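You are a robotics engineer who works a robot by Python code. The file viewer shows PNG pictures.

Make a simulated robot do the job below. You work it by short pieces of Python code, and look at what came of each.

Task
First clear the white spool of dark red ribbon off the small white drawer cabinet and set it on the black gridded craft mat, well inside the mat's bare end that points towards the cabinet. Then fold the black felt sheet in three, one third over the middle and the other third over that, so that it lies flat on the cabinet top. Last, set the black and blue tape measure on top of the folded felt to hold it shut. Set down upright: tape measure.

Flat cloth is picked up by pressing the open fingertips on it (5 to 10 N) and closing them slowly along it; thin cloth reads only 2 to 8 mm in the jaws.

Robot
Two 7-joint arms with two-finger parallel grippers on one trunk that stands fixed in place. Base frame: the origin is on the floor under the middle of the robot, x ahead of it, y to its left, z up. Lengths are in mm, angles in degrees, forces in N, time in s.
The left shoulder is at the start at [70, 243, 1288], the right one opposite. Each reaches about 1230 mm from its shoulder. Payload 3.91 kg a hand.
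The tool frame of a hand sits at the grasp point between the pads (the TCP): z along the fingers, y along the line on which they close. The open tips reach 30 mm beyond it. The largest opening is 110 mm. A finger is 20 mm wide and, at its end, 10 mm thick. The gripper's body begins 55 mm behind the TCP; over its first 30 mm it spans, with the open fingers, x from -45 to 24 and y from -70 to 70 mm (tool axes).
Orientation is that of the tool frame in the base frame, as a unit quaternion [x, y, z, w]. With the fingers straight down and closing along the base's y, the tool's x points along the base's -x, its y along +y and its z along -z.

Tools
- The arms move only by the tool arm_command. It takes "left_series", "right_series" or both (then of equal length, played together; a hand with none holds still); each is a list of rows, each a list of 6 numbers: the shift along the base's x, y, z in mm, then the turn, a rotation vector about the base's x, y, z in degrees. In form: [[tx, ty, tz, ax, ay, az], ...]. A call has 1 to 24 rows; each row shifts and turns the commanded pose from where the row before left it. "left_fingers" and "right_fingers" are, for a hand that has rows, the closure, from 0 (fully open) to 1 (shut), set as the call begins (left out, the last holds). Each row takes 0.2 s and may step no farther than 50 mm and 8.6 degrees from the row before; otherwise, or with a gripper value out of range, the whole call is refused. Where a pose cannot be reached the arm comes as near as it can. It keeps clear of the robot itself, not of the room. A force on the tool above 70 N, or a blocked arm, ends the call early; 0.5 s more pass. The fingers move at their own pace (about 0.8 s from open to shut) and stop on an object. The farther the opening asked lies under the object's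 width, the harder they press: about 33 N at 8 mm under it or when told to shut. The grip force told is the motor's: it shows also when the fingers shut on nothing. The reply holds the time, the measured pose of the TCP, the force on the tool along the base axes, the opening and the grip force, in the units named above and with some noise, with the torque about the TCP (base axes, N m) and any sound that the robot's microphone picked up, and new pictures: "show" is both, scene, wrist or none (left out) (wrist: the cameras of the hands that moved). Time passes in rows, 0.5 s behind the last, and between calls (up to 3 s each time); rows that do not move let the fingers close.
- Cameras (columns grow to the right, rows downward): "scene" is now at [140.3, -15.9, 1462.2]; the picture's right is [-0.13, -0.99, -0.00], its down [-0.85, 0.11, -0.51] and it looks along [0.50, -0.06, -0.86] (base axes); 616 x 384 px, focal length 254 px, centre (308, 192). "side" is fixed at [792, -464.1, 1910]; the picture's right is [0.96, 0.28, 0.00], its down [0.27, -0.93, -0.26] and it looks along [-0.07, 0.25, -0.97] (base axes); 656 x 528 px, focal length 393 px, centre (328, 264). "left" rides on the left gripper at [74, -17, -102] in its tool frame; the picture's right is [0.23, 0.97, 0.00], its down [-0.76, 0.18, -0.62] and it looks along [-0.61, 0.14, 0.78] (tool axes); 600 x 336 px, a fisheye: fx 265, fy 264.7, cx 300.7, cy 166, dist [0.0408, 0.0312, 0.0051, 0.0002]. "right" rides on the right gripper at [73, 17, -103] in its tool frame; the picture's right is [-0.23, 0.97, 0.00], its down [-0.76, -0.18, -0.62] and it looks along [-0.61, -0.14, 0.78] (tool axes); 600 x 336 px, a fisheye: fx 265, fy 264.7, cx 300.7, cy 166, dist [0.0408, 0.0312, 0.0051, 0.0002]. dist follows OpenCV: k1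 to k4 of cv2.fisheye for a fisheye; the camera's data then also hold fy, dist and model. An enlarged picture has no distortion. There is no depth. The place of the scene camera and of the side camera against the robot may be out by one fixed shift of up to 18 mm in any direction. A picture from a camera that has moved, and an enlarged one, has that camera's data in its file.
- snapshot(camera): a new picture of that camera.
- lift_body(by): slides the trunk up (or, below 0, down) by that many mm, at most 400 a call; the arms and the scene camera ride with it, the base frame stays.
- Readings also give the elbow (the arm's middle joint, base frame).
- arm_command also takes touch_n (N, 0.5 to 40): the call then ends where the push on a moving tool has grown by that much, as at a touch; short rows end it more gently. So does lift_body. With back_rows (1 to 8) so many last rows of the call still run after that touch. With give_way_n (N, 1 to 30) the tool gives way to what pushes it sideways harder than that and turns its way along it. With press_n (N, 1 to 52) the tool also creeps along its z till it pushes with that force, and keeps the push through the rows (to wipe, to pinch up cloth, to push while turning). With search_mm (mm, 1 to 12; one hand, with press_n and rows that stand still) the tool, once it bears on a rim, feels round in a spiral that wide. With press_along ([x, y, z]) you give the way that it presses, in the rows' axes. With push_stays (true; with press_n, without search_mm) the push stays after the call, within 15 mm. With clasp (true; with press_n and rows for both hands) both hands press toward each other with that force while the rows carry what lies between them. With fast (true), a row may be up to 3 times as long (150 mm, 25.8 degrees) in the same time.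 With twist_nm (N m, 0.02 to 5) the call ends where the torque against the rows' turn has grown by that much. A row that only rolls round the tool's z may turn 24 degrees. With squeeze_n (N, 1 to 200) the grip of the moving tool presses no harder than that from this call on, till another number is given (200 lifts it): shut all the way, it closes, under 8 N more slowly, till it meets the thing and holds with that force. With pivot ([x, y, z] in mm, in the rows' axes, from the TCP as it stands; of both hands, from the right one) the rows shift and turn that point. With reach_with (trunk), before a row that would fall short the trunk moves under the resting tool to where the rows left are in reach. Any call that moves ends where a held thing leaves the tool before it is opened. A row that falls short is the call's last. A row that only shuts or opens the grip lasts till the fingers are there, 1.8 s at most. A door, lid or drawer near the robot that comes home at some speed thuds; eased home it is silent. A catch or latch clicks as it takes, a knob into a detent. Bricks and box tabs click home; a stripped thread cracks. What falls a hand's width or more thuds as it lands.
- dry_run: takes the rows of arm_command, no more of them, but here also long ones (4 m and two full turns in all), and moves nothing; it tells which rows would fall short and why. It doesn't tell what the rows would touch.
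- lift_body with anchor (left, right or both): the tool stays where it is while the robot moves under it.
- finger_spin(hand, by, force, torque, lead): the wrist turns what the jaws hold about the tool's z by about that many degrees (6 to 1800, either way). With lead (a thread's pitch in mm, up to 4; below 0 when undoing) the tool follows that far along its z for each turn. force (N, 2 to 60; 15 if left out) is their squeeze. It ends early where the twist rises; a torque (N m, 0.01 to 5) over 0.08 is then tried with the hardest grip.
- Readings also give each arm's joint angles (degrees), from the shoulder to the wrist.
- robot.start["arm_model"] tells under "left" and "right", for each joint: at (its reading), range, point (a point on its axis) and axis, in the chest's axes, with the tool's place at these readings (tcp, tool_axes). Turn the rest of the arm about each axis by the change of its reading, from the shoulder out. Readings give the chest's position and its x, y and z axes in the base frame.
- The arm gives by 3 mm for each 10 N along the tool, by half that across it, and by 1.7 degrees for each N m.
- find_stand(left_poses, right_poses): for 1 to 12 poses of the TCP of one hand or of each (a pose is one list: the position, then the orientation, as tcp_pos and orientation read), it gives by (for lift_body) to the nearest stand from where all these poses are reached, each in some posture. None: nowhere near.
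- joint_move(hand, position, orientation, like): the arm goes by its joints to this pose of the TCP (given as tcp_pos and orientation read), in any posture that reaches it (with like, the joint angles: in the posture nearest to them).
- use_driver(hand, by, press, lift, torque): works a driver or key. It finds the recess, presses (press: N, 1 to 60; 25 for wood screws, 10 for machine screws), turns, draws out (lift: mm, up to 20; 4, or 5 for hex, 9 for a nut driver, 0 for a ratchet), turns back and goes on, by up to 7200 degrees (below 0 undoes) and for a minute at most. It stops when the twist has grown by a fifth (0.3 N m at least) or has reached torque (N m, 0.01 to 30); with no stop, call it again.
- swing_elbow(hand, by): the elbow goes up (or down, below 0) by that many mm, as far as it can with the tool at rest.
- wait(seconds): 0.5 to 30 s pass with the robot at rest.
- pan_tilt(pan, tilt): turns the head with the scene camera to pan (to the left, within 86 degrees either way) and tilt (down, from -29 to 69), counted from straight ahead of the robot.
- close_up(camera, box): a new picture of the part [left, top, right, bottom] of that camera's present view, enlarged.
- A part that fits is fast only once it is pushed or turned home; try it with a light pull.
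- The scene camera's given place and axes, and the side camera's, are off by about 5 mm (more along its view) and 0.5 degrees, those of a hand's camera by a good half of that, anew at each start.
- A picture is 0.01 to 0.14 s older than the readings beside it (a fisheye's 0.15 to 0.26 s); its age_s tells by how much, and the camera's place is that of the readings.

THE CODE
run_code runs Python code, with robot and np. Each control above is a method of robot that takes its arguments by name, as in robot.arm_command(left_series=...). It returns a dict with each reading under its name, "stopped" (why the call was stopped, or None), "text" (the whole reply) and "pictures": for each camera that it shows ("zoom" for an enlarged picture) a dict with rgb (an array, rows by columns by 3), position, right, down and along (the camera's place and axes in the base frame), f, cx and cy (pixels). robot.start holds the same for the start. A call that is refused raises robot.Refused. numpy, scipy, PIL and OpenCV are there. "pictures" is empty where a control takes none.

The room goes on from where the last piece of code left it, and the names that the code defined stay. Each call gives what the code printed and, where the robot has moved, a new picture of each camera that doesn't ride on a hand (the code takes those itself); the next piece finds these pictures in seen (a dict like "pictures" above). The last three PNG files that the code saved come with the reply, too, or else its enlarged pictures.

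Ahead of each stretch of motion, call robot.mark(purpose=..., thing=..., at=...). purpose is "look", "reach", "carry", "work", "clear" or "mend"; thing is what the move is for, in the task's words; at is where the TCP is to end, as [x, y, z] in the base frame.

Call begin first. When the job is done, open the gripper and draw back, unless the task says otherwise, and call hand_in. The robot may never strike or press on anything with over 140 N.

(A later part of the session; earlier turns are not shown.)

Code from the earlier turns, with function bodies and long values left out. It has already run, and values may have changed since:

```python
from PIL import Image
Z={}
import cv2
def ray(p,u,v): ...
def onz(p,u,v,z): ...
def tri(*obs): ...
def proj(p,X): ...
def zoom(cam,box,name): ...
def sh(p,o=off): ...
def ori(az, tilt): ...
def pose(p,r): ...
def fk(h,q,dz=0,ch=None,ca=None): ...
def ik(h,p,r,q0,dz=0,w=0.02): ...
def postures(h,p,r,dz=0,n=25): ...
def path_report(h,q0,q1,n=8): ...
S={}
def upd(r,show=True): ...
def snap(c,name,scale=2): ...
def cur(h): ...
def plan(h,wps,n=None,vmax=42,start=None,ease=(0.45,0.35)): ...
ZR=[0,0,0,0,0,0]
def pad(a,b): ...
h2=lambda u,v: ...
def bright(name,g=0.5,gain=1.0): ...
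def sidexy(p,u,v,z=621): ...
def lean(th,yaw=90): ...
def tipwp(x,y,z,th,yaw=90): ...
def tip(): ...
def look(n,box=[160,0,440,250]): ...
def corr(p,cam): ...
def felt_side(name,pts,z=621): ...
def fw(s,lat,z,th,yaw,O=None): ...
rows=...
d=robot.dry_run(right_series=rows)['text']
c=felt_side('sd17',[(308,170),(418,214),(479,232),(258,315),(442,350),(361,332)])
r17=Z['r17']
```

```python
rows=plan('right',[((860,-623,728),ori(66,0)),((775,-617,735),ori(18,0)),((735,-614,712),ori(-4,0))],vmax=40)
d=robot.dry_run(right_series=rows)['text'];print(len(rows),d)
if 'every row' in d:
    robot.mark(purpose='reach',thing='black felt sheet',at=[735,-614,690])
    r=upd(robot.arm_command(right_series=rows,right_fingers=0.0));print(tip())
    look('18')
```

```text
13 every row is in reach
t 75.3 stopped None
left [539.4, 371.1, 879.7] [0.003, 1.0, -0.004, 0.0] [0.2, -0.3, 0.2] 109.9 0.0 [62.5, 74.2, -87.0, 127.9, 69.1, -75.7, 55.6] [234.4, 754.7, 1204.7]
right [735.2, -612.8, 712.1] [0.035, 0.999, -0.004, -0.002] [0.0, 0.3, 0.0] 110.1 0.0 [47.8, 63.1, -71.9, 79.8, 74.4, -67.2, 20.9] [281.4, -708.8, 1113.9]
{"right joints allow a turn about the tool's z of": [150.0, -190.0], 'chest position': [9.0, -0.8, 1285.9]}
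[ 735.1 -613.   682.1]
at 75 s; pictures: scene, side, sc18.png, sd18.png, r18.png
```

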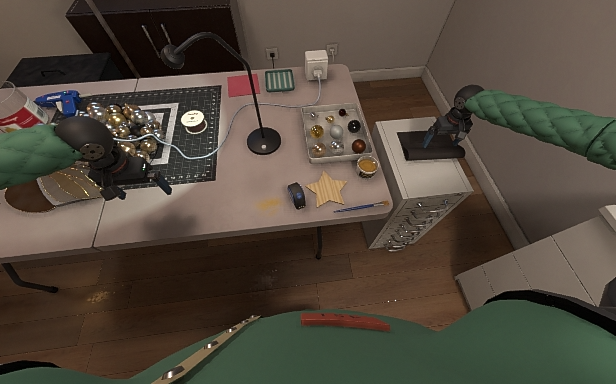

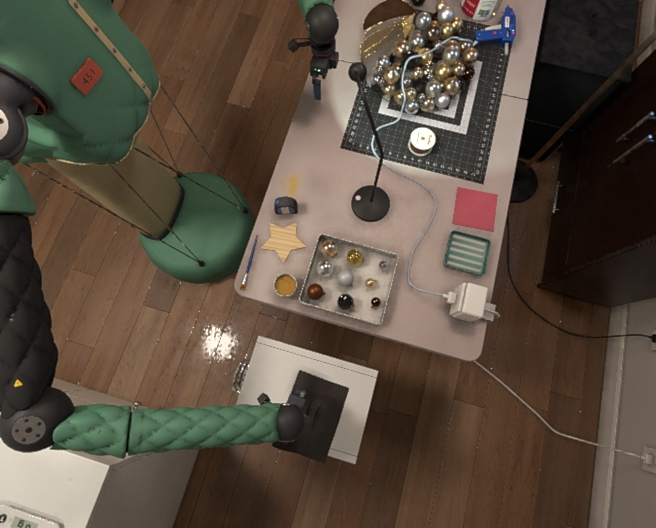

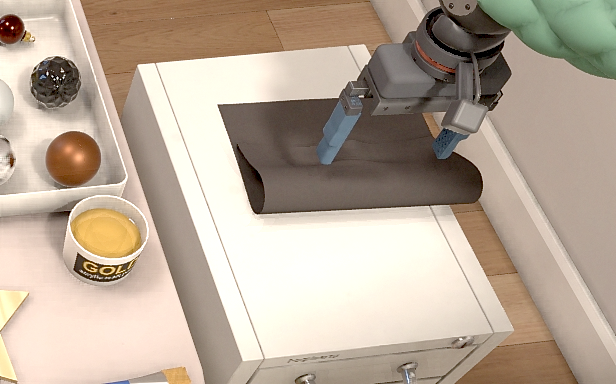

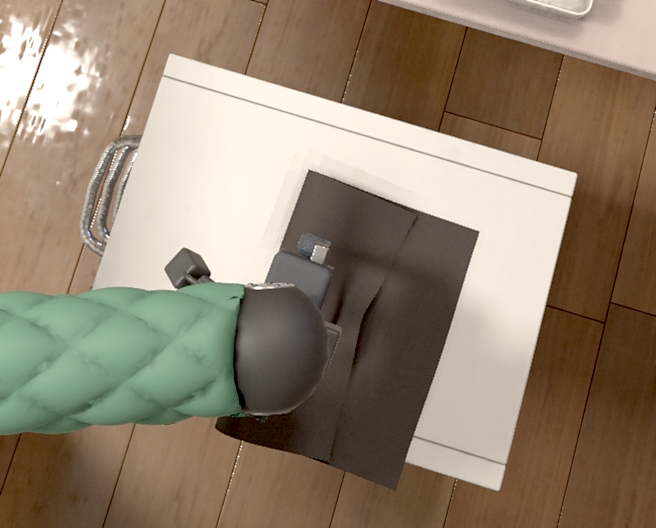

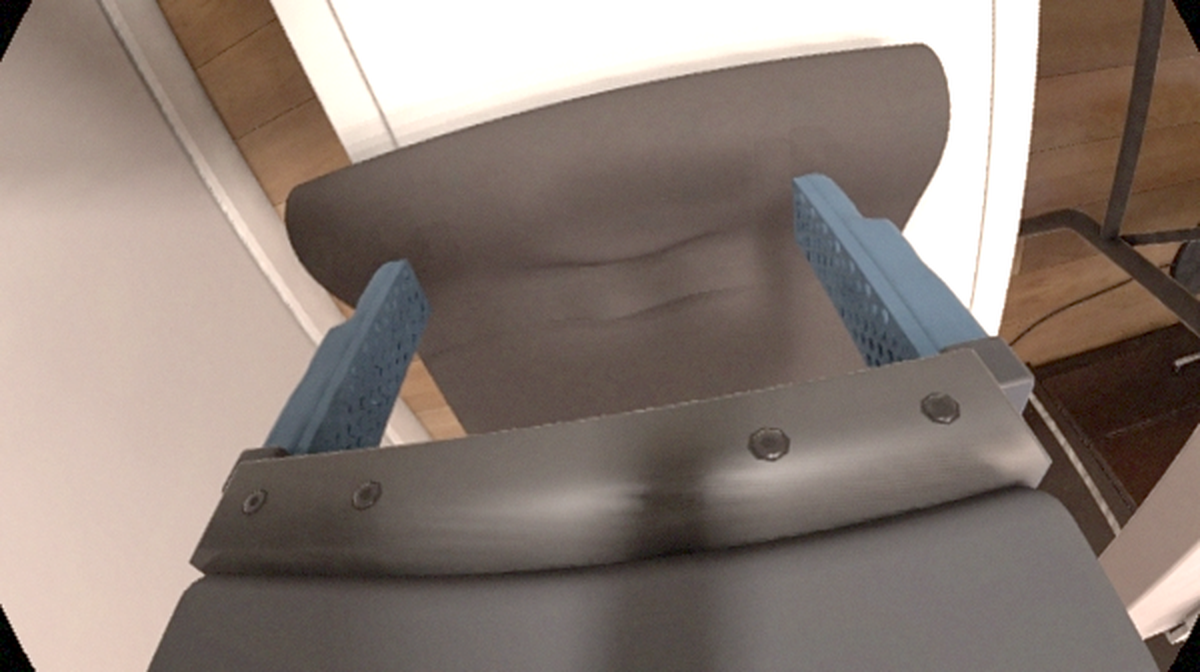

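```python
c=felt_side('sd18',[(479,232),(395,489),(418,214),(329,462)])+felt_side('sd18',[(308,170),(216,427)],640);print(c)
for nm,(i,j) in dict(far=(0,1),flap=(2,3),apex=(4,5)).items(): print(nm,np.degrees(np.arctan2(*(c[i]-c[j])[::-1]))-90,(c[i]+c[j])/2,np.linalg.norm(c[i]-c[j]))
r18=Z['r18']
# left side edge lies in the upright plane through the side camera's trace
pL0=np.r_[c[4],0];pL1=np.r_[c[2],0];nrm=np.cross(pL1-pL0,[0,0,1]);nrm/=np.linalg.norm(nrm)
def onplane(p,uu,vv,P,n):
    o,d=ray(p,uu,vv);return (o+d*((P-o)@n)/(d@n)).round(1)
print([onplane(r18,*h2(*q),pL0,nrm) for q in [(920,44),(938,60),(949,105),(945,145),(930,182),(905,228)]])
D_=corr(Z['scD'],'scene')
print([onplane(D_,*q,pL0,nrm) for q in [(122,54),(190,250),(215,330),(228,343),(242,325),(245,285),(240,250),(220,220),(175,155)]])
```

```text
[array([ 873.4, -507.2]), array([ 859. , -733.3]), array([ 815.6, -507.4]), array([ 797.6, -728.5]), array([ 708.9, -497.5]), array([ 695.4, -725. ])]
far -3.6441680029697494 [ 866.2  -620.25] 226.55809409509072
flap -4.654249612087483 [ 806.6  -617.95] 221.8314901000307
apex -3.395986957911191 [ 702.15 -611.25] 227.9001974549386
[array([ 707.3, -497.3,  641.8]), array([ 710.3, -497.6,  653.7]), array([ 722.9, -498.8,  662.1]), array([ 736.4, -500.1,  662. ]), array([ 752.7, -501.6,  655.2]), array([ 778.8, -504. ,  640.8])]
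[array([ 881.7, -513.5,  615.2]), array([ 764.1, -502.6,  624.1]), array([ 721.7, -498.7,  625.2]), array([ 709.6, -497.6,  632.4]), array([ 707.3, -497.3,  647.1]), array([ 718.3, -498.4,  658.4]), array([ 732.5, -499.7,  662.6]), array([ 754.5, -501.7,  654.5]), array([ 806.3, -506.5,  634.7])]
at 75 s; pictures: none, as the robot has not moved
```

```python
Y=ori(-4,0)
rows=plan('right',[((730,-613,696),Y),((729,-613,680),Y),((704,-611,674),Y),((678,-609.5,668),Y)],n=12)
robot.mark(purpose='work',thing='black felt sheet',at=[678,-609,653])
r=upd(robot.arm_command(right_series=rows));print(tip())
look('19')
```

```text
t 78.0 stopped None
left [539.4, 371.1, 879.7] [0.003, 1.0, -0.004, 0.0] [1.3, 0.0, -0.8] 109.9 0.0 [62.5, 74.2, -87.0, 127.8, 69.1, -75.7, 55.6] [234.4, 754.7, 1204.7]
right [677.9, -610.2, 668.6] [0.033, 0.999, -0.001, -0.002] [-0.4, -0.6, 0.5] 110.1 0.0 [43.0, 65.9, -73.3, 83.9, 73.4, -61.7, 23.4] [248.5, -722.5, 1110.1]
{"right joints allow a turn about the tool's z of": [150.0, -190.0], 'chest position': [8.5, -0.9, 1286.2]}
[ 677.8 -610.3  638.6]
at 78 s; pictures: scene, side, sc19.png, sd19.png, r19.png
```

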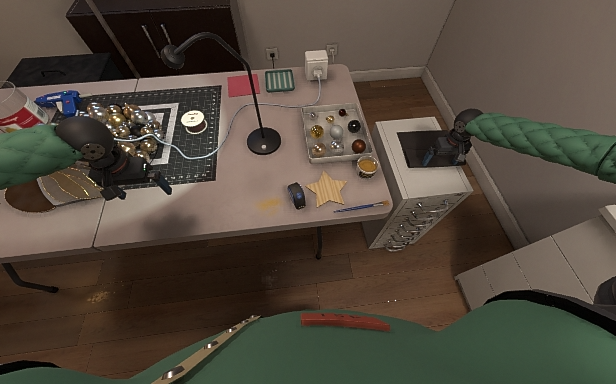

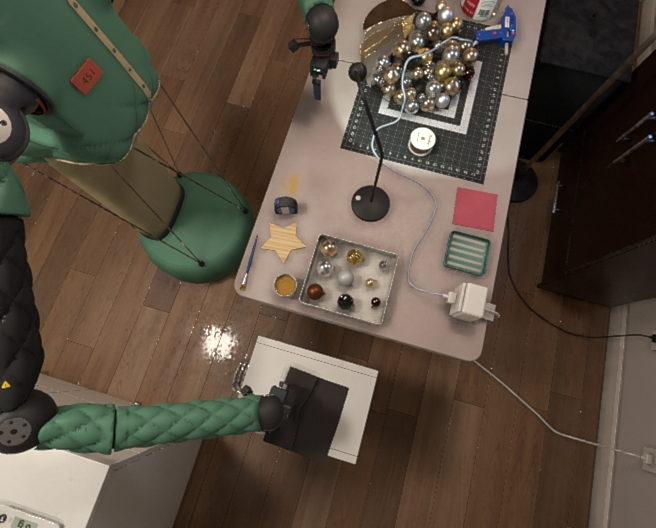

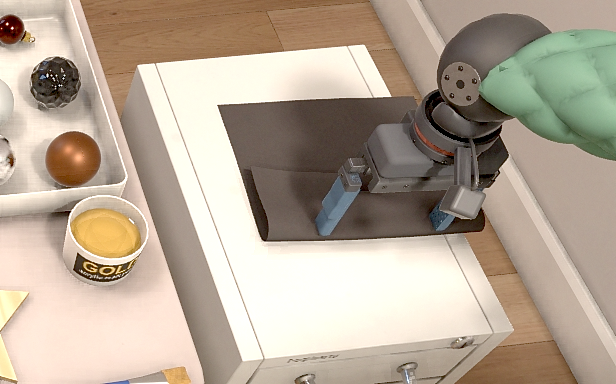

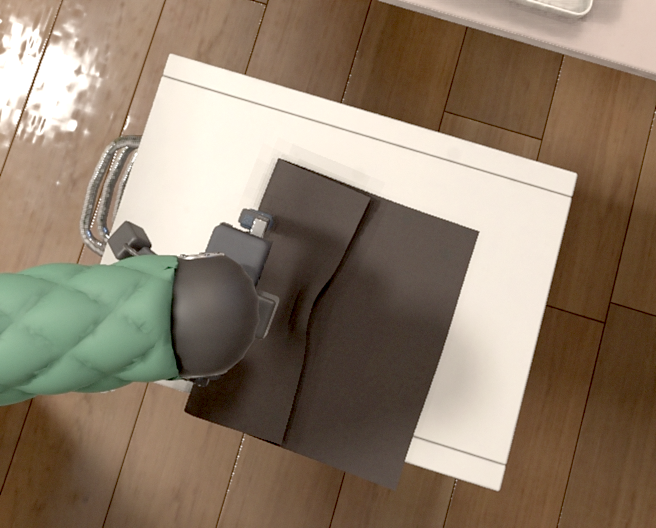

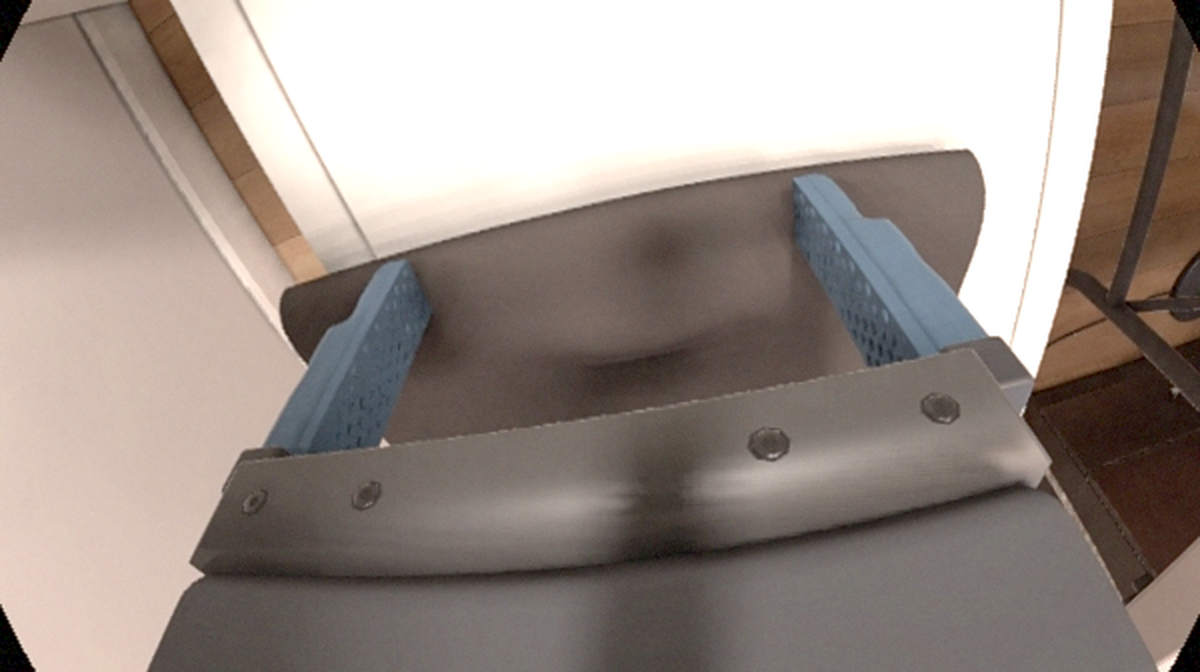

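```python
c=felt_side('sd19',[(479,232),(395,489)])+felt_side('sd19',[(371,198),(283,444)],632)+felt_side('sd19',[(278,158),(185,412)],631);print(c)
for nm,(i,j) in dict(far=(0,1),flap=(2,3),apex=(4,5)).items(): print(nm,np.degrees(np.arctan2(*(c[i]-c[j])[::-1]))-90,(c[i]+c[j])/2,np.linalg.norm(c[i]-c[j]))
r19=Z['r19'];print([onz(r19,*h2(*q),630).round(1) for q in [(965,149),(795,170),(600,200),(405,254),(285,288)]])
```

```text
[array([ 873.4, -507.2]), array([ 859. , -733.3]), array([ 770.6, -505.4]), array([ 754.9, -723.5]), array([ 678.7, -495.1]), array([ 664.8, -722.8])]
far -3.6441680029697494 [ 866.2  -620.25] 226.55809409509072
flap -4.1173533852372515 [ 762.75 -614.45] 218.66435466257414
apex -3.493299342096023 [ 671.75 -608.95] 228.12386986021426
[array([ 676.6, -494.8,  630. ]), array([ 671.8, -550.7,  630. ]), array([ 666. , -607.1,  630. ]), array([ 664. , -670.6,  630. ]), array([ 660.7, -720.7,  630. ])]
at 78 s; pictures: none, as the robot has not moved
```

```python
r=upd(robot.arm_command(right_series=[[0,0,-4,0,0,0]]*3+[[0,0,-2,0,0,0]]*3,touch_n=4),False);print(S['right_tcp_pos'],S['right_force'],r['stopped'])
r=upd(robot.arm_command(right_series=[ZR]*4,press_n=16));print(tip())
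look('20')
```

```text
[677.8, -611.6, 651.9] [0.1, -0.5, 2.1] None
t 80.7 stopped None
left [539.1, 372.0, 879.2] [0.003, 1.0, -0.004, 0.0] [0.1, 0.6, -0.2] 109.9 0.1 [62.5, 74.1, -87.1, 127.7, 69.1, -75.7, 55.5] [231.7, 749.1, 1205.3]
right [678.2, -611.8, 651.6] [0.035, 0.999, 0.0, -0.003] [-2.8, -0.5, 16.4] 110.0 0.0 [42.2, 64.5, -73.3, 81.8, 73.3, -60.7, 22.6] [254.3, -715.0, 1099.0]
{"right joints allow a turn about the tool's z of": [150.0, -190.0], 'chest position': [7.0, -0.3, 1287.4]}
[ 678.  -611.8  621.6]
at 81 s; pictures: scene, side, sc20.png, sd20.png, r20.png
```

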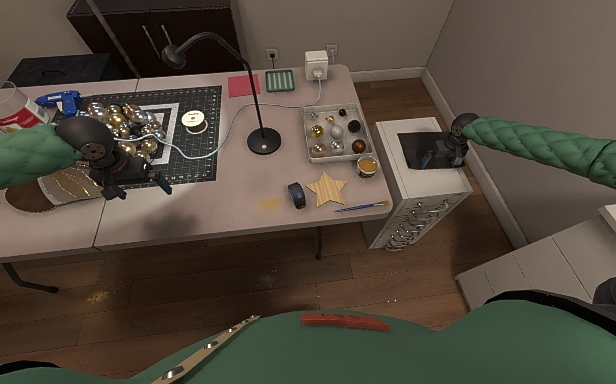

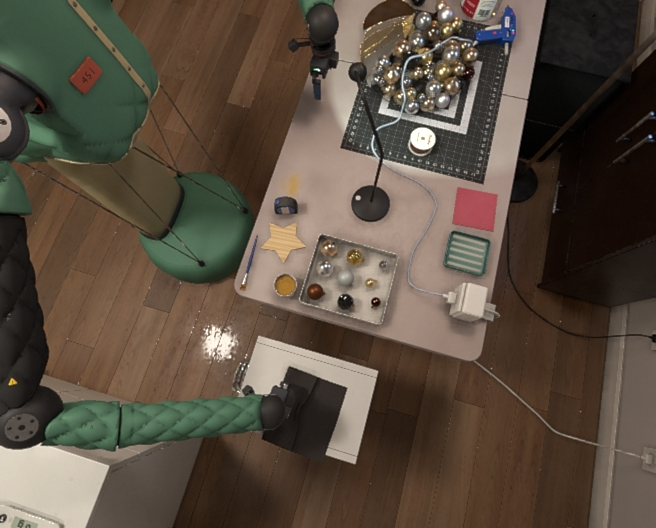

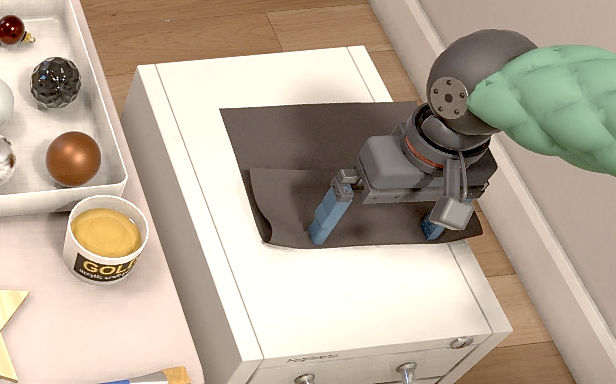

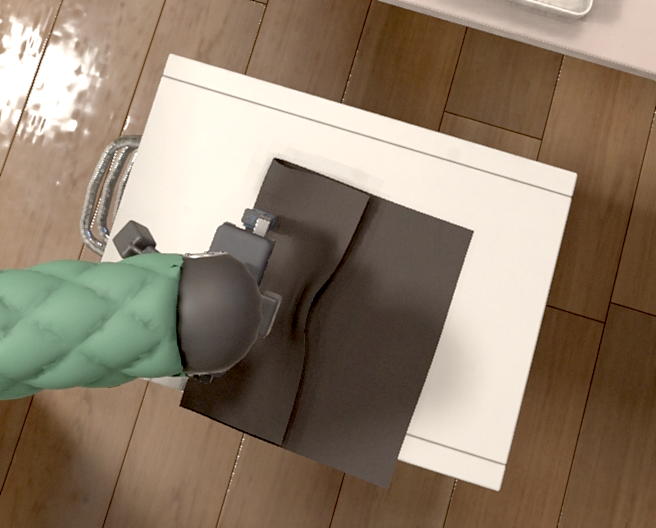

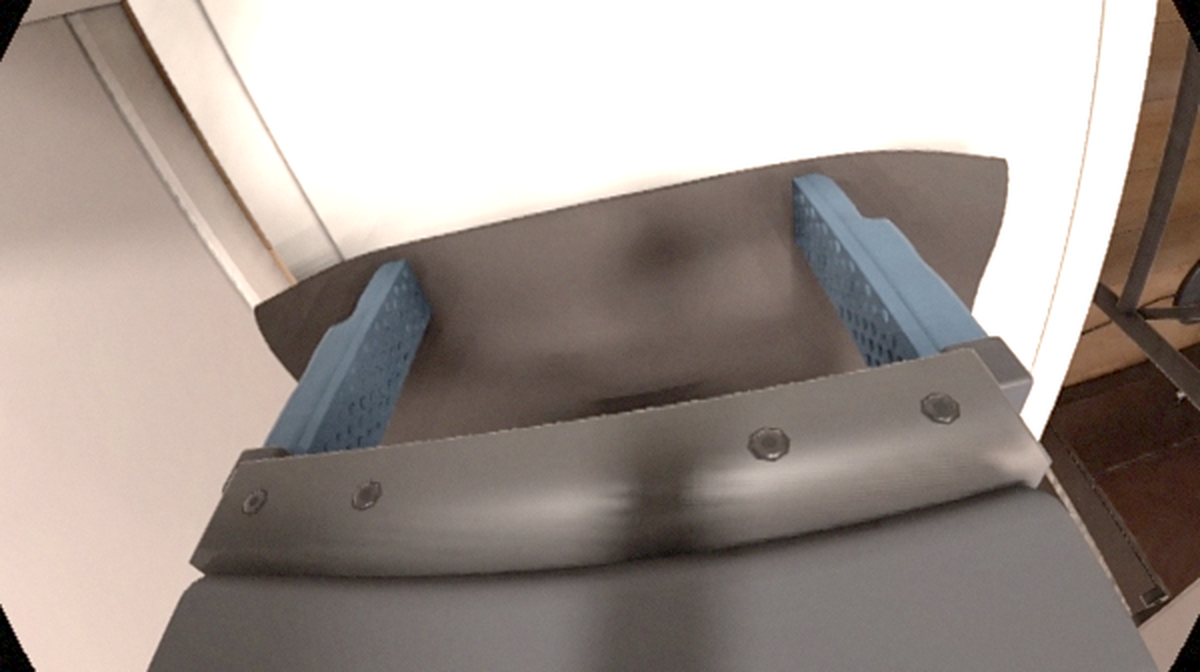

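```python
w=np.array([0.5,1,1.2,1.3,1.3,1.2,1,0.5]);w/=w.sum()
rows=[[0,0,2.5,0,0,0],ZR]+[[4*k,41*k,0,0,0,3.6*k] for k in w]
robot.mark(purpose='mend',thing='black felt sheet',at=[682,-571,653])
r=upd(robot.arm_command(right_series=rows,press_n=2.5));print(tip())
look('21')
```

```text
t 83.1 stopped None
left [539.4, 371.3, 879.7] [0.003, 1.0, -0.004, 0.0] [0.5, -0.2, -0.5] 109.9 0.0 [62.5, 74.2, -87.0, 127.8, 69.1, -75.7, 55.6] [235.9, 754.1, 1204.3]
right [680.6, -570.3, 651.4] [0.005, 1.0, 0.0, -0.002] [-0.3, -0.5, 1.7] 110.1 0.1 [42.3, 63.3, -73.3, 84.9, 70.6, -61.9, 23.9] [263.1, -711.6, 1093.1]
{"right joints allow a turn about the tool's z of": [150.0, -190.0], 'chest position': [9.1, 0.6, 1287.2]}
[ 680.5 -570.3  621.4]
at 83 s; pictures: scene, side, sc21.png, sd21.png, r21.png
```

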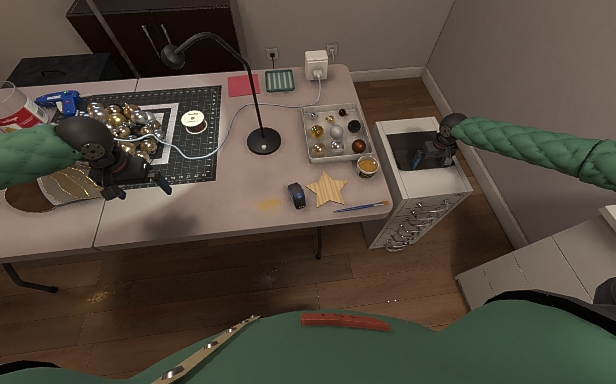

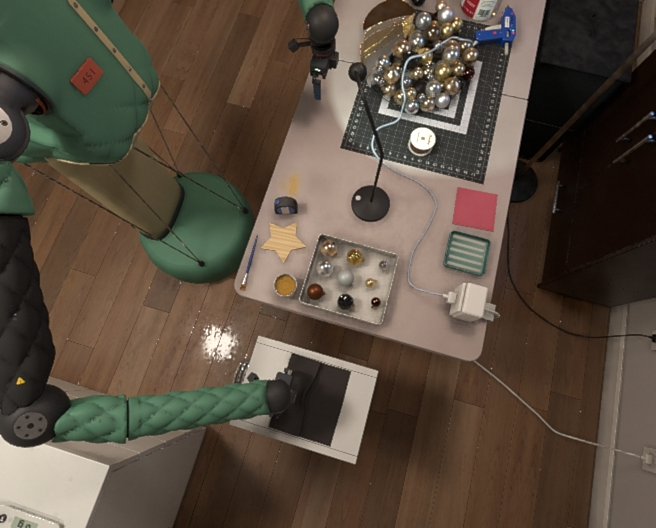

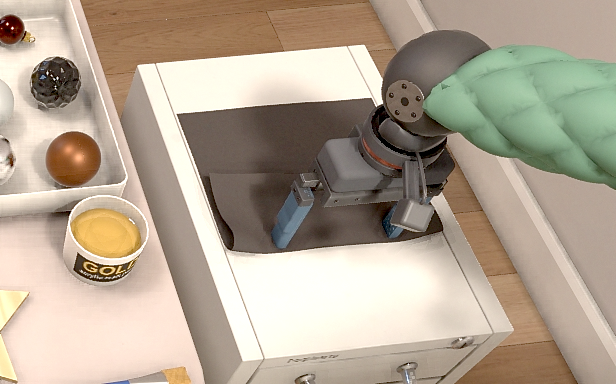

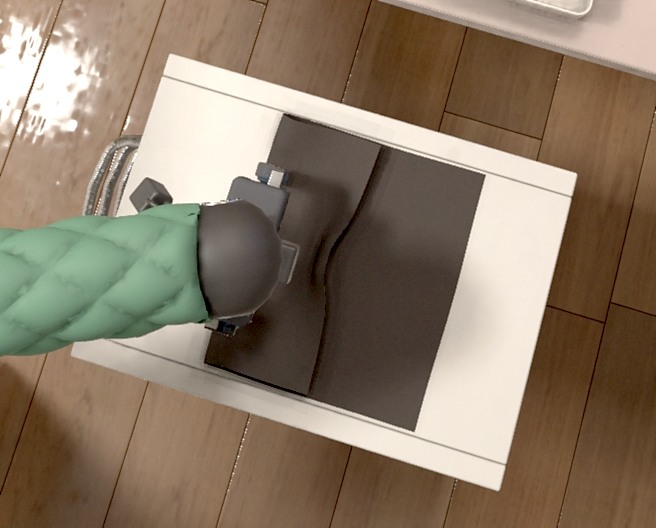

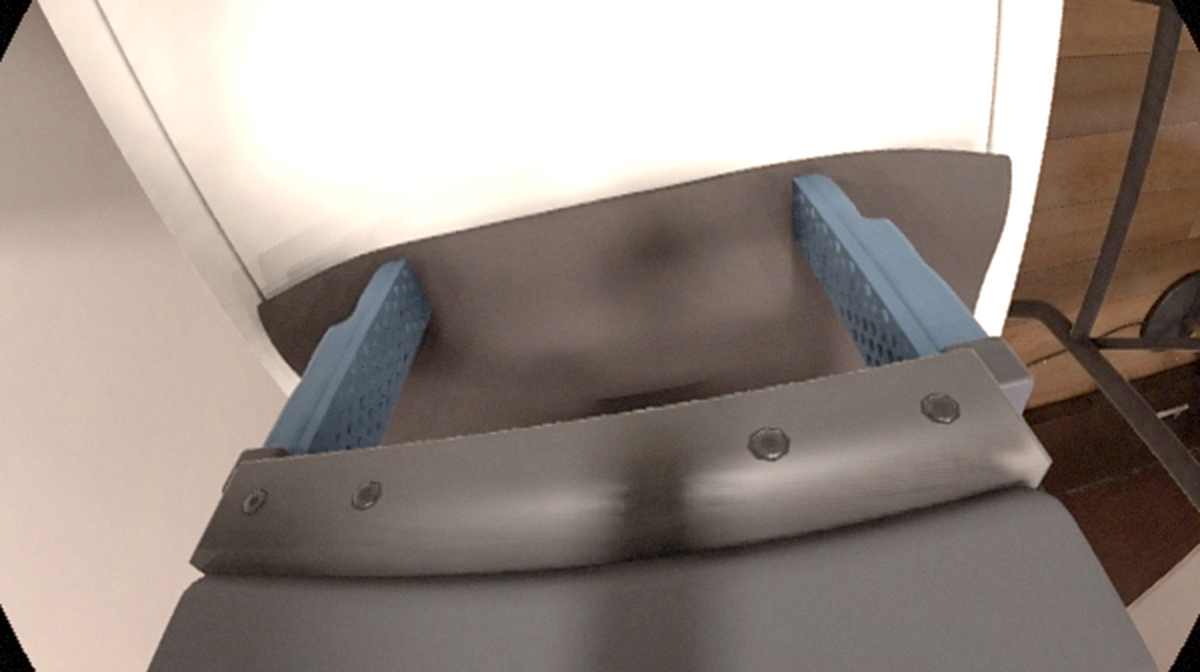

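```python
robot.mark(purpose='work',thing='black felt sheet',at=[681,-570,678])
r=upd(robot.arm_command(right_series=[[0,0,z,0,0,0] for z in (3,6,7,7,4)]));print(tip())
look('22')
zoom('scene',[385,135,425,175],'scF');bright('scF',0.65,3.0)
```

```text
t 84.5 stopped None
left [539.4, 371.2, 879.7] [0.003, 1.0, -0.004, 0.0] [0.4, -0.7, -0.2] 109.9 0.0 [62.5, 74.2, -87.0, 127.9, 69.1, -75.7, 55.6] [235.9, 754.1, 1204.3]
right [682.0, -568.6, 679.1] [0.005, 1.0, 0.0, -0.002] [0.0, 0.4, 0.4] 110.1 0.0 [43.1, 64.8, -72.5, 87.4, 71.0, -63.8, 24.6] [257.4, -717.8, 1106.1]
{"right joints allow a turn about the tool's z of": [150.0, -190.0], 'chest position': [9.3, 0.4, 1287.2]}
[ 681.9 -568.6  649.1]
at 84 s; pictures: scene, side, sd22.png, r22.png, scF.png
```

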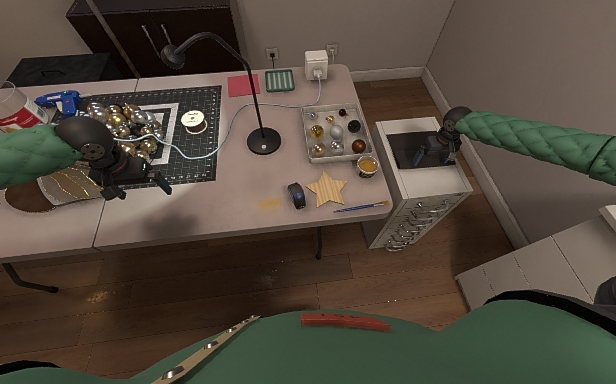

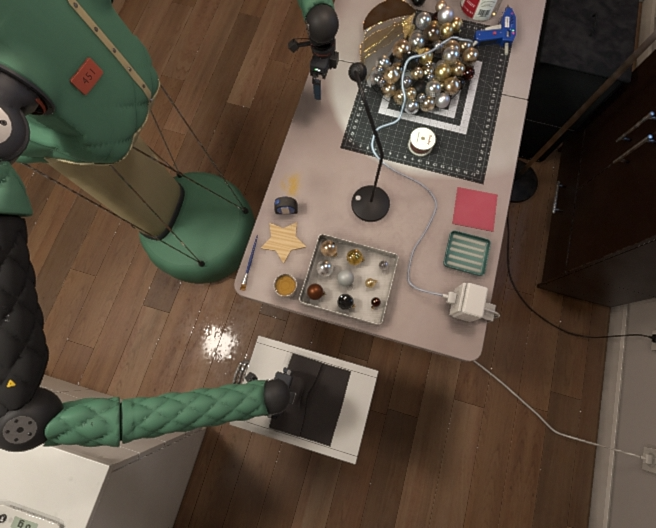

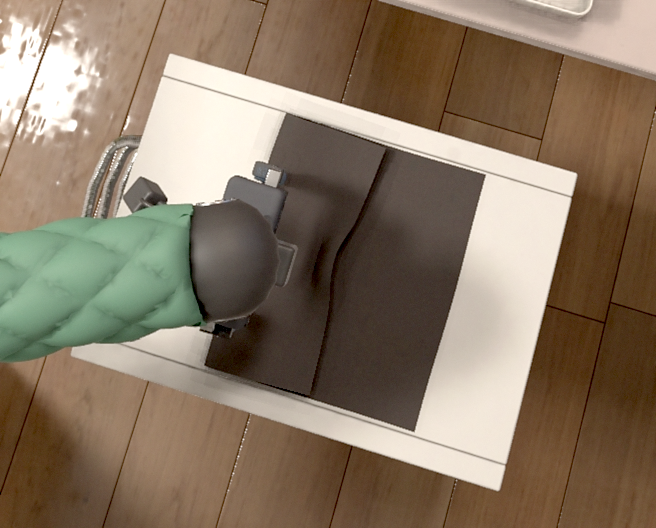

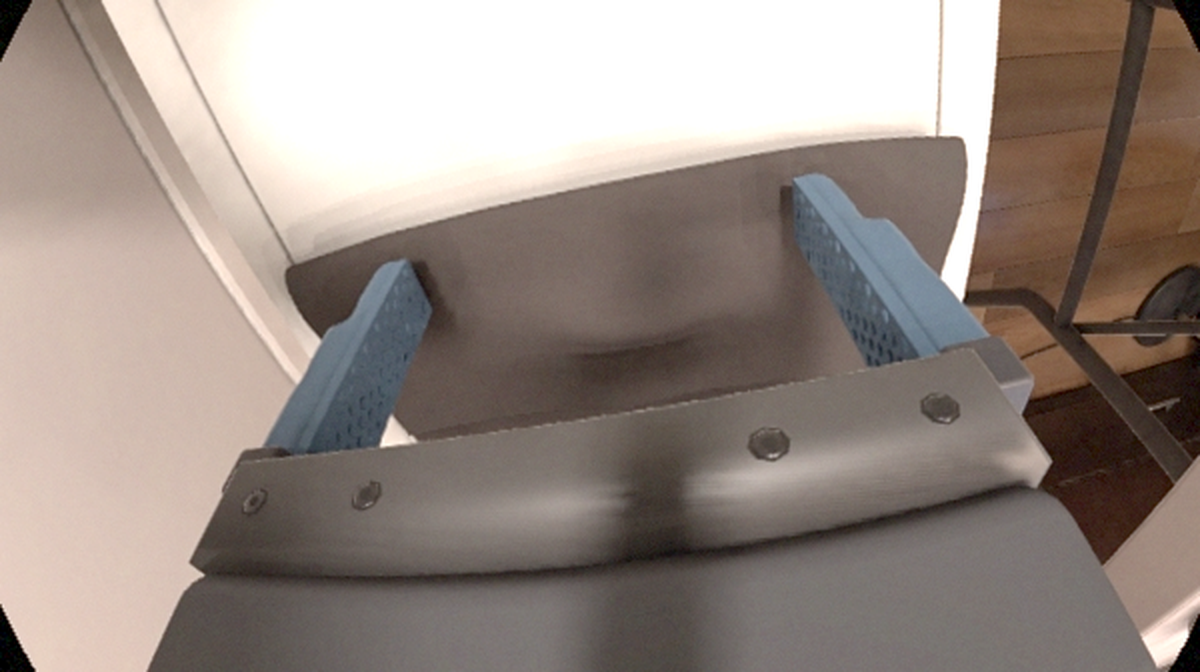

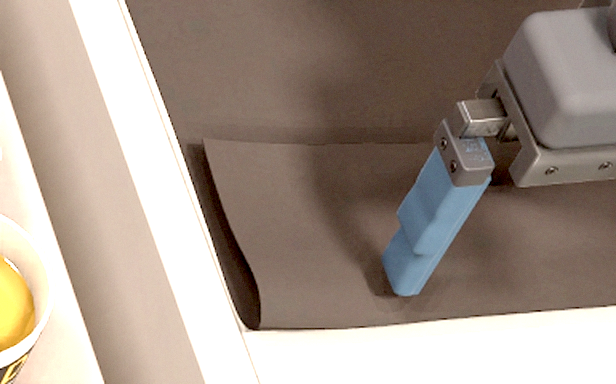

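```python
def absrows(pts,h='right'):
    p=cur(h)[0];out=[]
    for q in pts:
        q=np.array(q,float);out.append([*(q-p).round(2),0,0,0]);p=q
    return [[float(x) for x in r] for r in out]
def presses(x,yc,ztouch,zup,d=40,x2=None):
    x2=x if x2 is None else x2
    return [(x,yc+d*.6,zup),(x,yc+d,zup-6),(x,yc+d,ztouch+8),(x,yc+d,ztouch+1),(x,yc+d,ztouch-2.5),(x,yc+d,ztouch-3),(x,yc+d,ztouch+8),(x,yc+d*.8,zup-2),
            (x,yc,zup+2),(x2,yc-d*.8,zup-1),(x2,yc-d,zup-8),(x2,yc-d,ztouch+8),(x2,yc-d,ztouch+1),(x2,yc-d,ztouch-2.5),(x2,yc-d,ztouch-3),(x2,yc-d,ztouch-3)]
robot.mark(purpose='work',thing='black felt sheet',at=[680,-610,650])
r=upd(robot.arm_command(right_series=absrows(presses(680,-569.5,651.5,679))));print(tip())
look('23')
```

```text
t 87.7 stopped None
left [539.1, 371.7, 879.5] [0.003, 1.0, -0.004, 0.0] [-0.4, 0.2, 0.4] 109.9 0.1 [62.5, 74.2, -87.0, 127.8, 69.2, -75.7, 55.6] [233.2, 755.2, 1202.2]
right [681.3, -610.8, 652.7] [0.005, 1.0, 0.0, -0.001] [-1.8, -0.1, 10.1] 110.1 0.0 [41.4, 64.4, -72.0, 81.8, 72.8, -61.1, 19.1] [253.9, -714.2, 1092.6]
{"right joints allow a turn about the tool's z of": [150.0, -190.0], 'chest position': [7.1, 0.3, 1286.7]}
[ 681.2 -610.8  622.7]
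at 88 s; pictures: scene, side, sc23.png, sd23.png, r23.png
```

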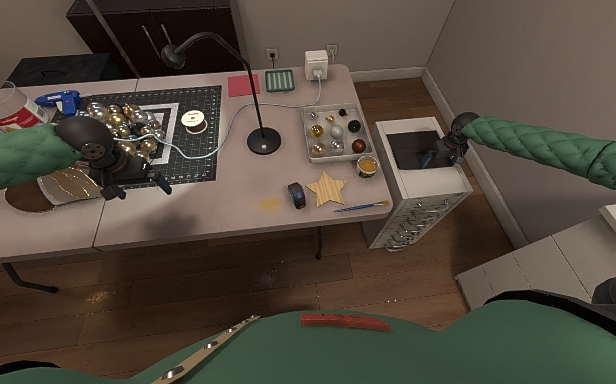

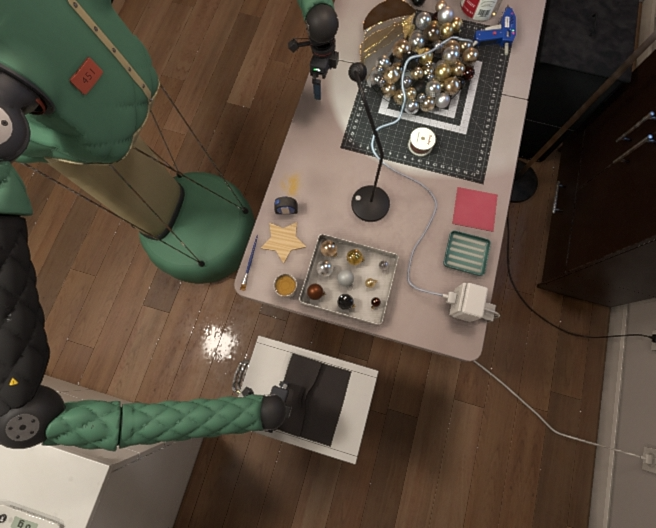

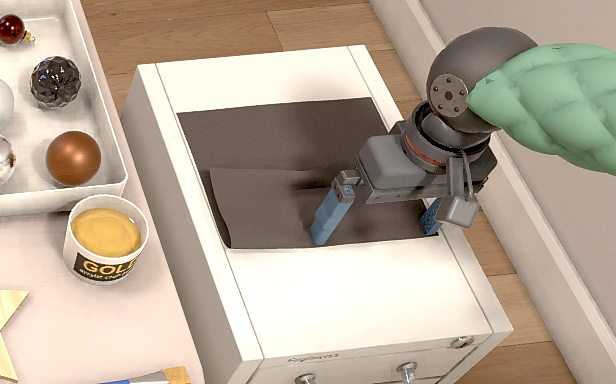

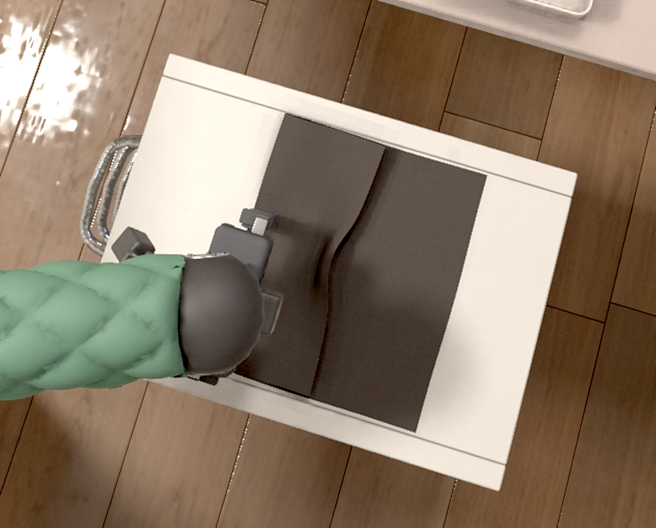

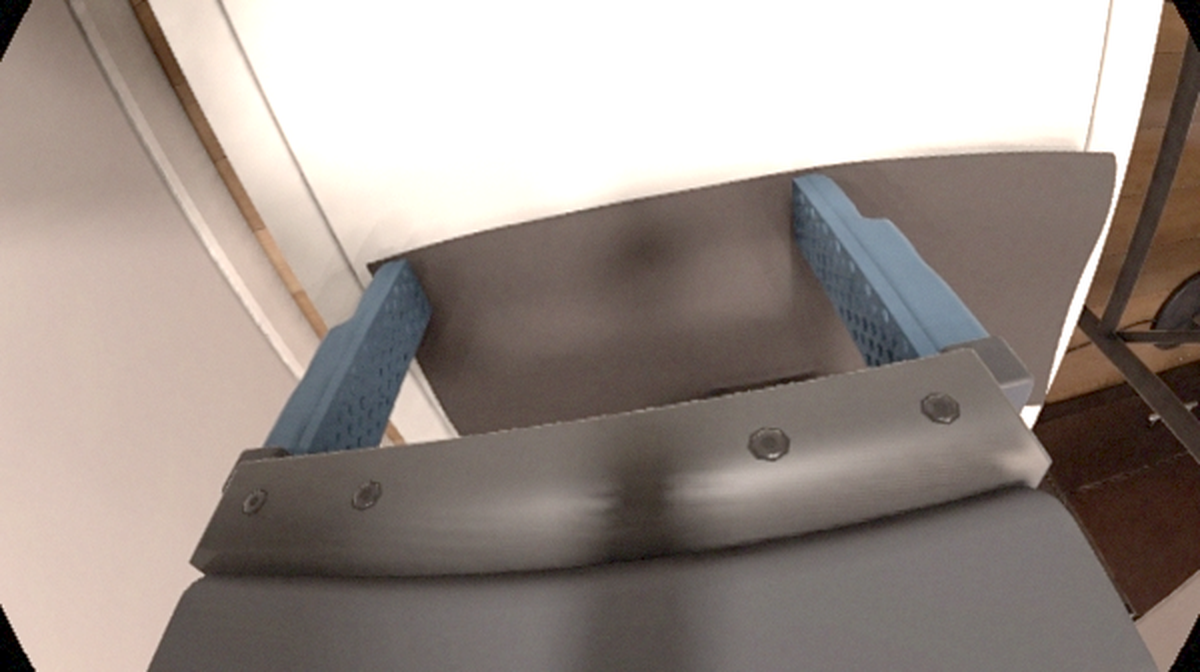

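```python
import time
NL=15;DL=0.02;G=9.81
def energy(th,x0,z0,c,rest,tk=0.002,hold=None,anch=None):
    # th: link headings; units: weight per length = 1, lengths in mm
    X=x0+np.r_[0,np.cumsum(20*np.cos(th))];Zz=z0+np.r_[0,np.cumsum(20*np.sin(th))]
    return X,Zz
def sim(P,rest,c,steps,hold=None,mu=0.8,mug=0.5,yl=np.radians(80),tk=2.0):
    # overdamped chain with penalty contacts and regularised friction; P (16,2) in mm, weight 1 per mm
    kb=c**3/20;ks=400.;kc=150.;m=np.full(16,20.);m[[0,-1]]=10
    V=np.zeros_like(P);dt=0.12;M=20.
    I,J=np.meshgrid(np.arange(16),np.arange(15),indexing='ij');ok=(np.abs(I-J-0.5)>1.6)
    for s in range(steps):
        E=P[1:]-P[:-1];L=np.linalg.norm(E,axis=1);T=E/L[:,None];N=np.c_[-T[:,1],T[:,0]]
        F=np.zeros_like(P);F[:,1]-=m
        f=(ks*(L-20))[:,None]*T;F[:-1]+=f;F[1:]-=f
        ang=np.arctan2(T[:-1,0]*T[1:,1]-T[:-1,1]*T[1:,0],(T[:-1]*T[1:]).sum(1))
        dv=(ang-rest+np.pi)%(2*np.pi)-np.pi;ex=np.sign(dv)*np.maximum(np.abs(dv)-yl,0);rest+=ex;Mo=kb*(dv-ex)
        ga=(Mo/L[:-1])[:,None]*N[:-1];gb=(Mo/L[1:])[:,None]*N[1:]
        F[:-2]-=ga;F[1:-1]+=ga+gb;F[2:]-=gb
        pn=np.maximum(-P[:,1],0)*kc;F[:,1]+=pn;F[:,0]-=np.clip(V[:,0]*100,-mug*pn,mug*pn)
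        Dd=P[:,None]-P[None,:-1];t=np.clip((Dd*E[None]).sum(2)/L[None]**2,0,1);Cc=Dd-t[...,None]*E[None];ds=np.linalg.norm(Cc,axis=2)
        for i,j in zip(*np.nonzero((ds<tk)&ok)):
            n=Cc[i,j]/max(ds[i,j],1e-6);fn=kc*(tk-ds[i,j]);tt=np.array([-n[1],n[0]]);vr=(V[i]-V[j]*(1-t[i,j])-V[j+1]*t[i,j])@tt
            ff=fn*n-np.clip(vr*30,-mu*fn,mu*fn)*tt;F[i]+=ff;F[j]-=ff*(1-t[i,j]);F[j+1]-=ff*t[i,j]
        V=(V+dt*F/M)*(1-dt*1.0);P=P+dt*V
        if hold:
            for k,q in hold(s/steps).items(): P[k]=q;V[k]=0
    return P,rest
def flat(): return np.c_[np.arange(16)*20.,np.zeros(16)]
def arc(k,a,b,zend):
    def h(t):
        t=min(t*1.25,1);r=abs(b-a)/2
        return {k:((a+b)/2+(a-b)/2*np.cos(np.pi*t),r*0.9*np.sin(np.pi*t)+zend*t)}
    return h
t0=time.time()
for c_ in (28,31,34):
  for xe in (180,200,222):
    P,rs=sim(flat(),np.zeros(14),c_,3000,arc(1,20,xe,6));P,rs=sim(P,rs,c_,3000)
    print(c_,xe,'end',P[0].round(0),'apex',P[:,0].min().round(0),'h',P[:,1].max().round(0),np.degrees(rs).round(0).min(),round(time.time()-t0))
```

```text
28 180 end [200.   2.] apex 102.0 h 9.0 0.0 3
28 200 end [236.   2.] apex 118.0 h 9.0 0.0 6
28 222 end [239.   2.] apex 121.0 h 9.0 0.0 9
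31 180 end [200.   2.] apex 103.0 h 16.0 0.0 12
31 200 end [231.   2.] apex 120.0 h 18.0 0.0 15
31 222 end [238.   2.] apex 122.0 h 16.0 0.0 18
34 180 end [196.   2.] apex 106.0 h 25.0 0.0 20
34 200 end [211.   2.] apex 118.0 h 29.0 0.0 23
34 222 end [239.   2.] apex 125.0 h 23.0 0.0 26
at 88 s; pictures: none, as the robot has not moved
```

```python
for c_ in (40,44,48):
  for xe in (180,200,222):
    P,rs=sim(flat(),np.zeros(14),c_,3000,arc(1,20,xe,10),yl=np.radians(100));P,rs=sim(P,rs,c_,4000,yl=np.radians(100))
    print(c_,xe,'end',P[0].round(0),'apex',P[:,0].min().round(0),'h',P[:,1].max().round(0),np.degrees(rs).round(0).min())
zoom('scene',[385,135,425,175],'scG');bright('scG',0.65,3.0)
c=felt_side('sd23',[(487,176),(416,432)])+felt_side('sd23',[(384,146),(312,396),(329,270)],638)+felt_side('sd23',[(285,113),(257,210)],626);print(c)
```

```text
40 180 end [182.  24.] apex 108.0 h 39.0 0.0
40 200 end [213.   2.] apex 124.0 h 37.0 0.0
40 222 end [224.   2.] apex 128.0 h 37.0 0.0
44 180 end [21. 30.] apex 21.0 h 30.0 0.0
44 200 end [214.   2.] apex 126.0 h 40.0 0.0
44 222 end [228.   2.] apex 131.0 h 39.0 0.0
48 180 end [15. -0.] apex 15.0 h -0.0 0.0
48 200 end [99. 91.] apex 88.0 h 91.0 0.0
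48 222 end [238.   2.] apex 138.0 h 44.0 0.0
[array([ 867.5, -457.7]), array([ 864.1, -684.3]), array([ 769.3, -458.2]), array([ 768. , -678.6]), array([ 752.1, -574.8]), array([ 672.4, -454.9]), array([ 673.6, -544.2])]
at 88 s; pictures: scG.png
```

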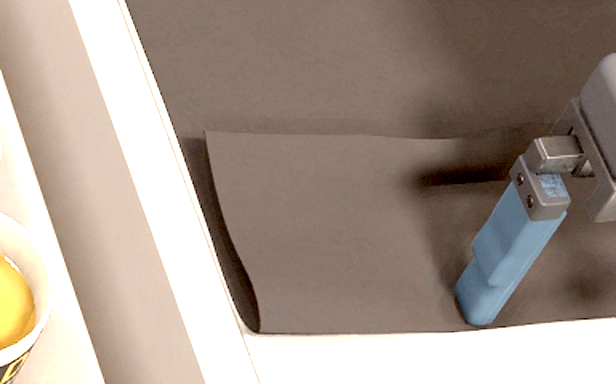

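```python
def folded(cr,bump,yl):
    P=flat()
    for i in range(5): P[i]=(200-20*i-1,2.2+ (5-i)*1.5)
    rs=np.zeros(14);rs[4]=np.radians(cr);rs[0]=np.radians(-bump);return sim(P,rs,44,2500,yl=np.radians(yl))
for yl in (60,80,100):
    P,rs=folded(170-yl,0,yl);print(yl,np.degrees(rs).round(0),P[:7].round(0).tolist())
```

```text
60 [  0.   0.   0.   0. 110.   0.   0.   0.   0.   0.   0.   0.   0.   0.] [[199.0, 2.0], [179.0, 4.0], [159.0, 7.0], [140.0, 10.0], [120.0, 11.0], [101.0, 5.0], [120.0, -0.0]]
80 [ 0.  0.  0.  0. 90.  0.  0.  0.  0.  0.  0.  0.  0.  0.] [[198.0, 2.0], [178.0, 6.0], [159.0, 11.0], [139.0, 15.0], [119.0, 15.0], [101.0, 7.0], [120.0, -0.0]]
100 [ 0.  0.  0.  0. 70.  0.  0.  0.  0.  0.  0.  0.  0.  0.] [[196.0, 2.0], [177.0, 8.0], [158.0, 15.0], [139.0, 20.0], [119.0, 20.0], [102.0, 9.0], [120.0, -0.0]]
at 88 s; pictures: none, as the robot has not moved
```

```python
import matplotlib
matplotlib.use('Agg')
import matplotlib.pyplot as plt
yl=np.radians(85)
fig,ax=plt.subplots(4,2,figsize=(12,9))
for i,xe in enumerate((110,90,70,50)):
  for j,bump in enumerate((0,25)):
    P,rs=folded(85,bump,85)
    P,rs=sim(P,rs,44,3000,arc(14,P[14,0],xe,22),yl=yl);Ph=P.copy()
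    P,rs=sim(P,rs,44,4000,yl=yl)
    ax[i,j].plot(*Ph.T,'c.-');ax[i,j].plot(*P.T,'k.-');ax[i,j].set_aspect('equal');ax[i,j].set_title(f'xe {xe} bump {bump}')
    print(xe,bump,'end',P[15].round(0),'apex',P[:,0].max().round(0),'fold1',P[5].round(0),np.degrees(rs).round(0))
plt.tight_layout();plt.savefig('sim.png',dpi=80)
```

```text
Traceback (most recent call last):
  File "code50", line 2, in <module>
    import matplotlib
ModuleNotFoundError: No module named 'matplotlib'
at 88 s; pictures: none, as the robot has not moved
```

```python
yl=np.radians(85)
img=np.full((800,1300,3),255,np.uint8)
def draw(P,ox,oy,col): cv2.polylines(img,[np.c_[ox+P[:,0]*2,oy-P[:,1]*2].astype(np.int32)],False,col,2)
for i,xe in enumerate((110,90,70,50)):
  for j,bump in enumerate((0,25)):
    P,rs=folded(85,bump,85)
    P,rs=sim(P,rs,44,3000,arc(14,P[14,0],xe,22),yl=yl);Ph=P.copy()
    P,rs=sim(P,rs,44,4000,yl=yl)
    draw(Ph,20+640*j,190+195*i,(0,180,220));draw(P,20+640*j,190+195*i,(0,0,0))
    print(xe,bump,'end',P[15].round(0),'apex',P[:,0].max().round(0),'fold1',P[5].round(0),np.degrees(rs).round(0))
Image.fromarray(img).save('sim.png')
```

```text
110 0 end [268.  -0.] apex 268.0 fold1 [69.  7.] [ 0.  0.  0.  0. 85.  0.  0.  0.  0.  0.  0.  0.  0.  0.]
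110 25 end [266.  -0.] apex 266.0 fold1 [68.  8.] [-25.   0.   0.   0.  85.   0.   0.   0.   0.   0.   0.   0.   0.   0.]
90 0 end [257.  -0.] apex 257.0 fold1 [59.  7.] [ 0.  0.  0.  0. 85.  0.  0.  0.  0.  0.  0.  0.  0.  0.]
90 25 end [255.  -0.] apex 255.0 fold1 [57.  8.] [-25.   0.   0.   0.  85.   0.   0.   0.   0.   0.   0.   0.   0.   0.]
70 0 end [251.  10.] apex 251.0 fold1 [54.  7.] [ 0.  0.  0.  0. 85.  0.  0.  0.  0.  0.  0.  0.  0.  0.]
70 25 end [248.  -0.] apex 248.0 fold1 [50.  8.] [-25.   0.   0.   0.  85.   0.   0.   0.   0.   0.   0.   0.   0.   0.]
50 0 end [228.  41.] apex 228.0 fold1 [42.  8.] [ 0.  0.  0.  0. 85.  0.  0.  0.  0.  0.  0.  0.  0.  0.]
50 25 end [234.  -0.] apex 234.0 fold1 [35.  8.] [-25.   0.   0.   0.  85.   0.   0.   0.   0.   0.   0.   0.   0.   0.]
at 88 s; pictures: sim.png
```

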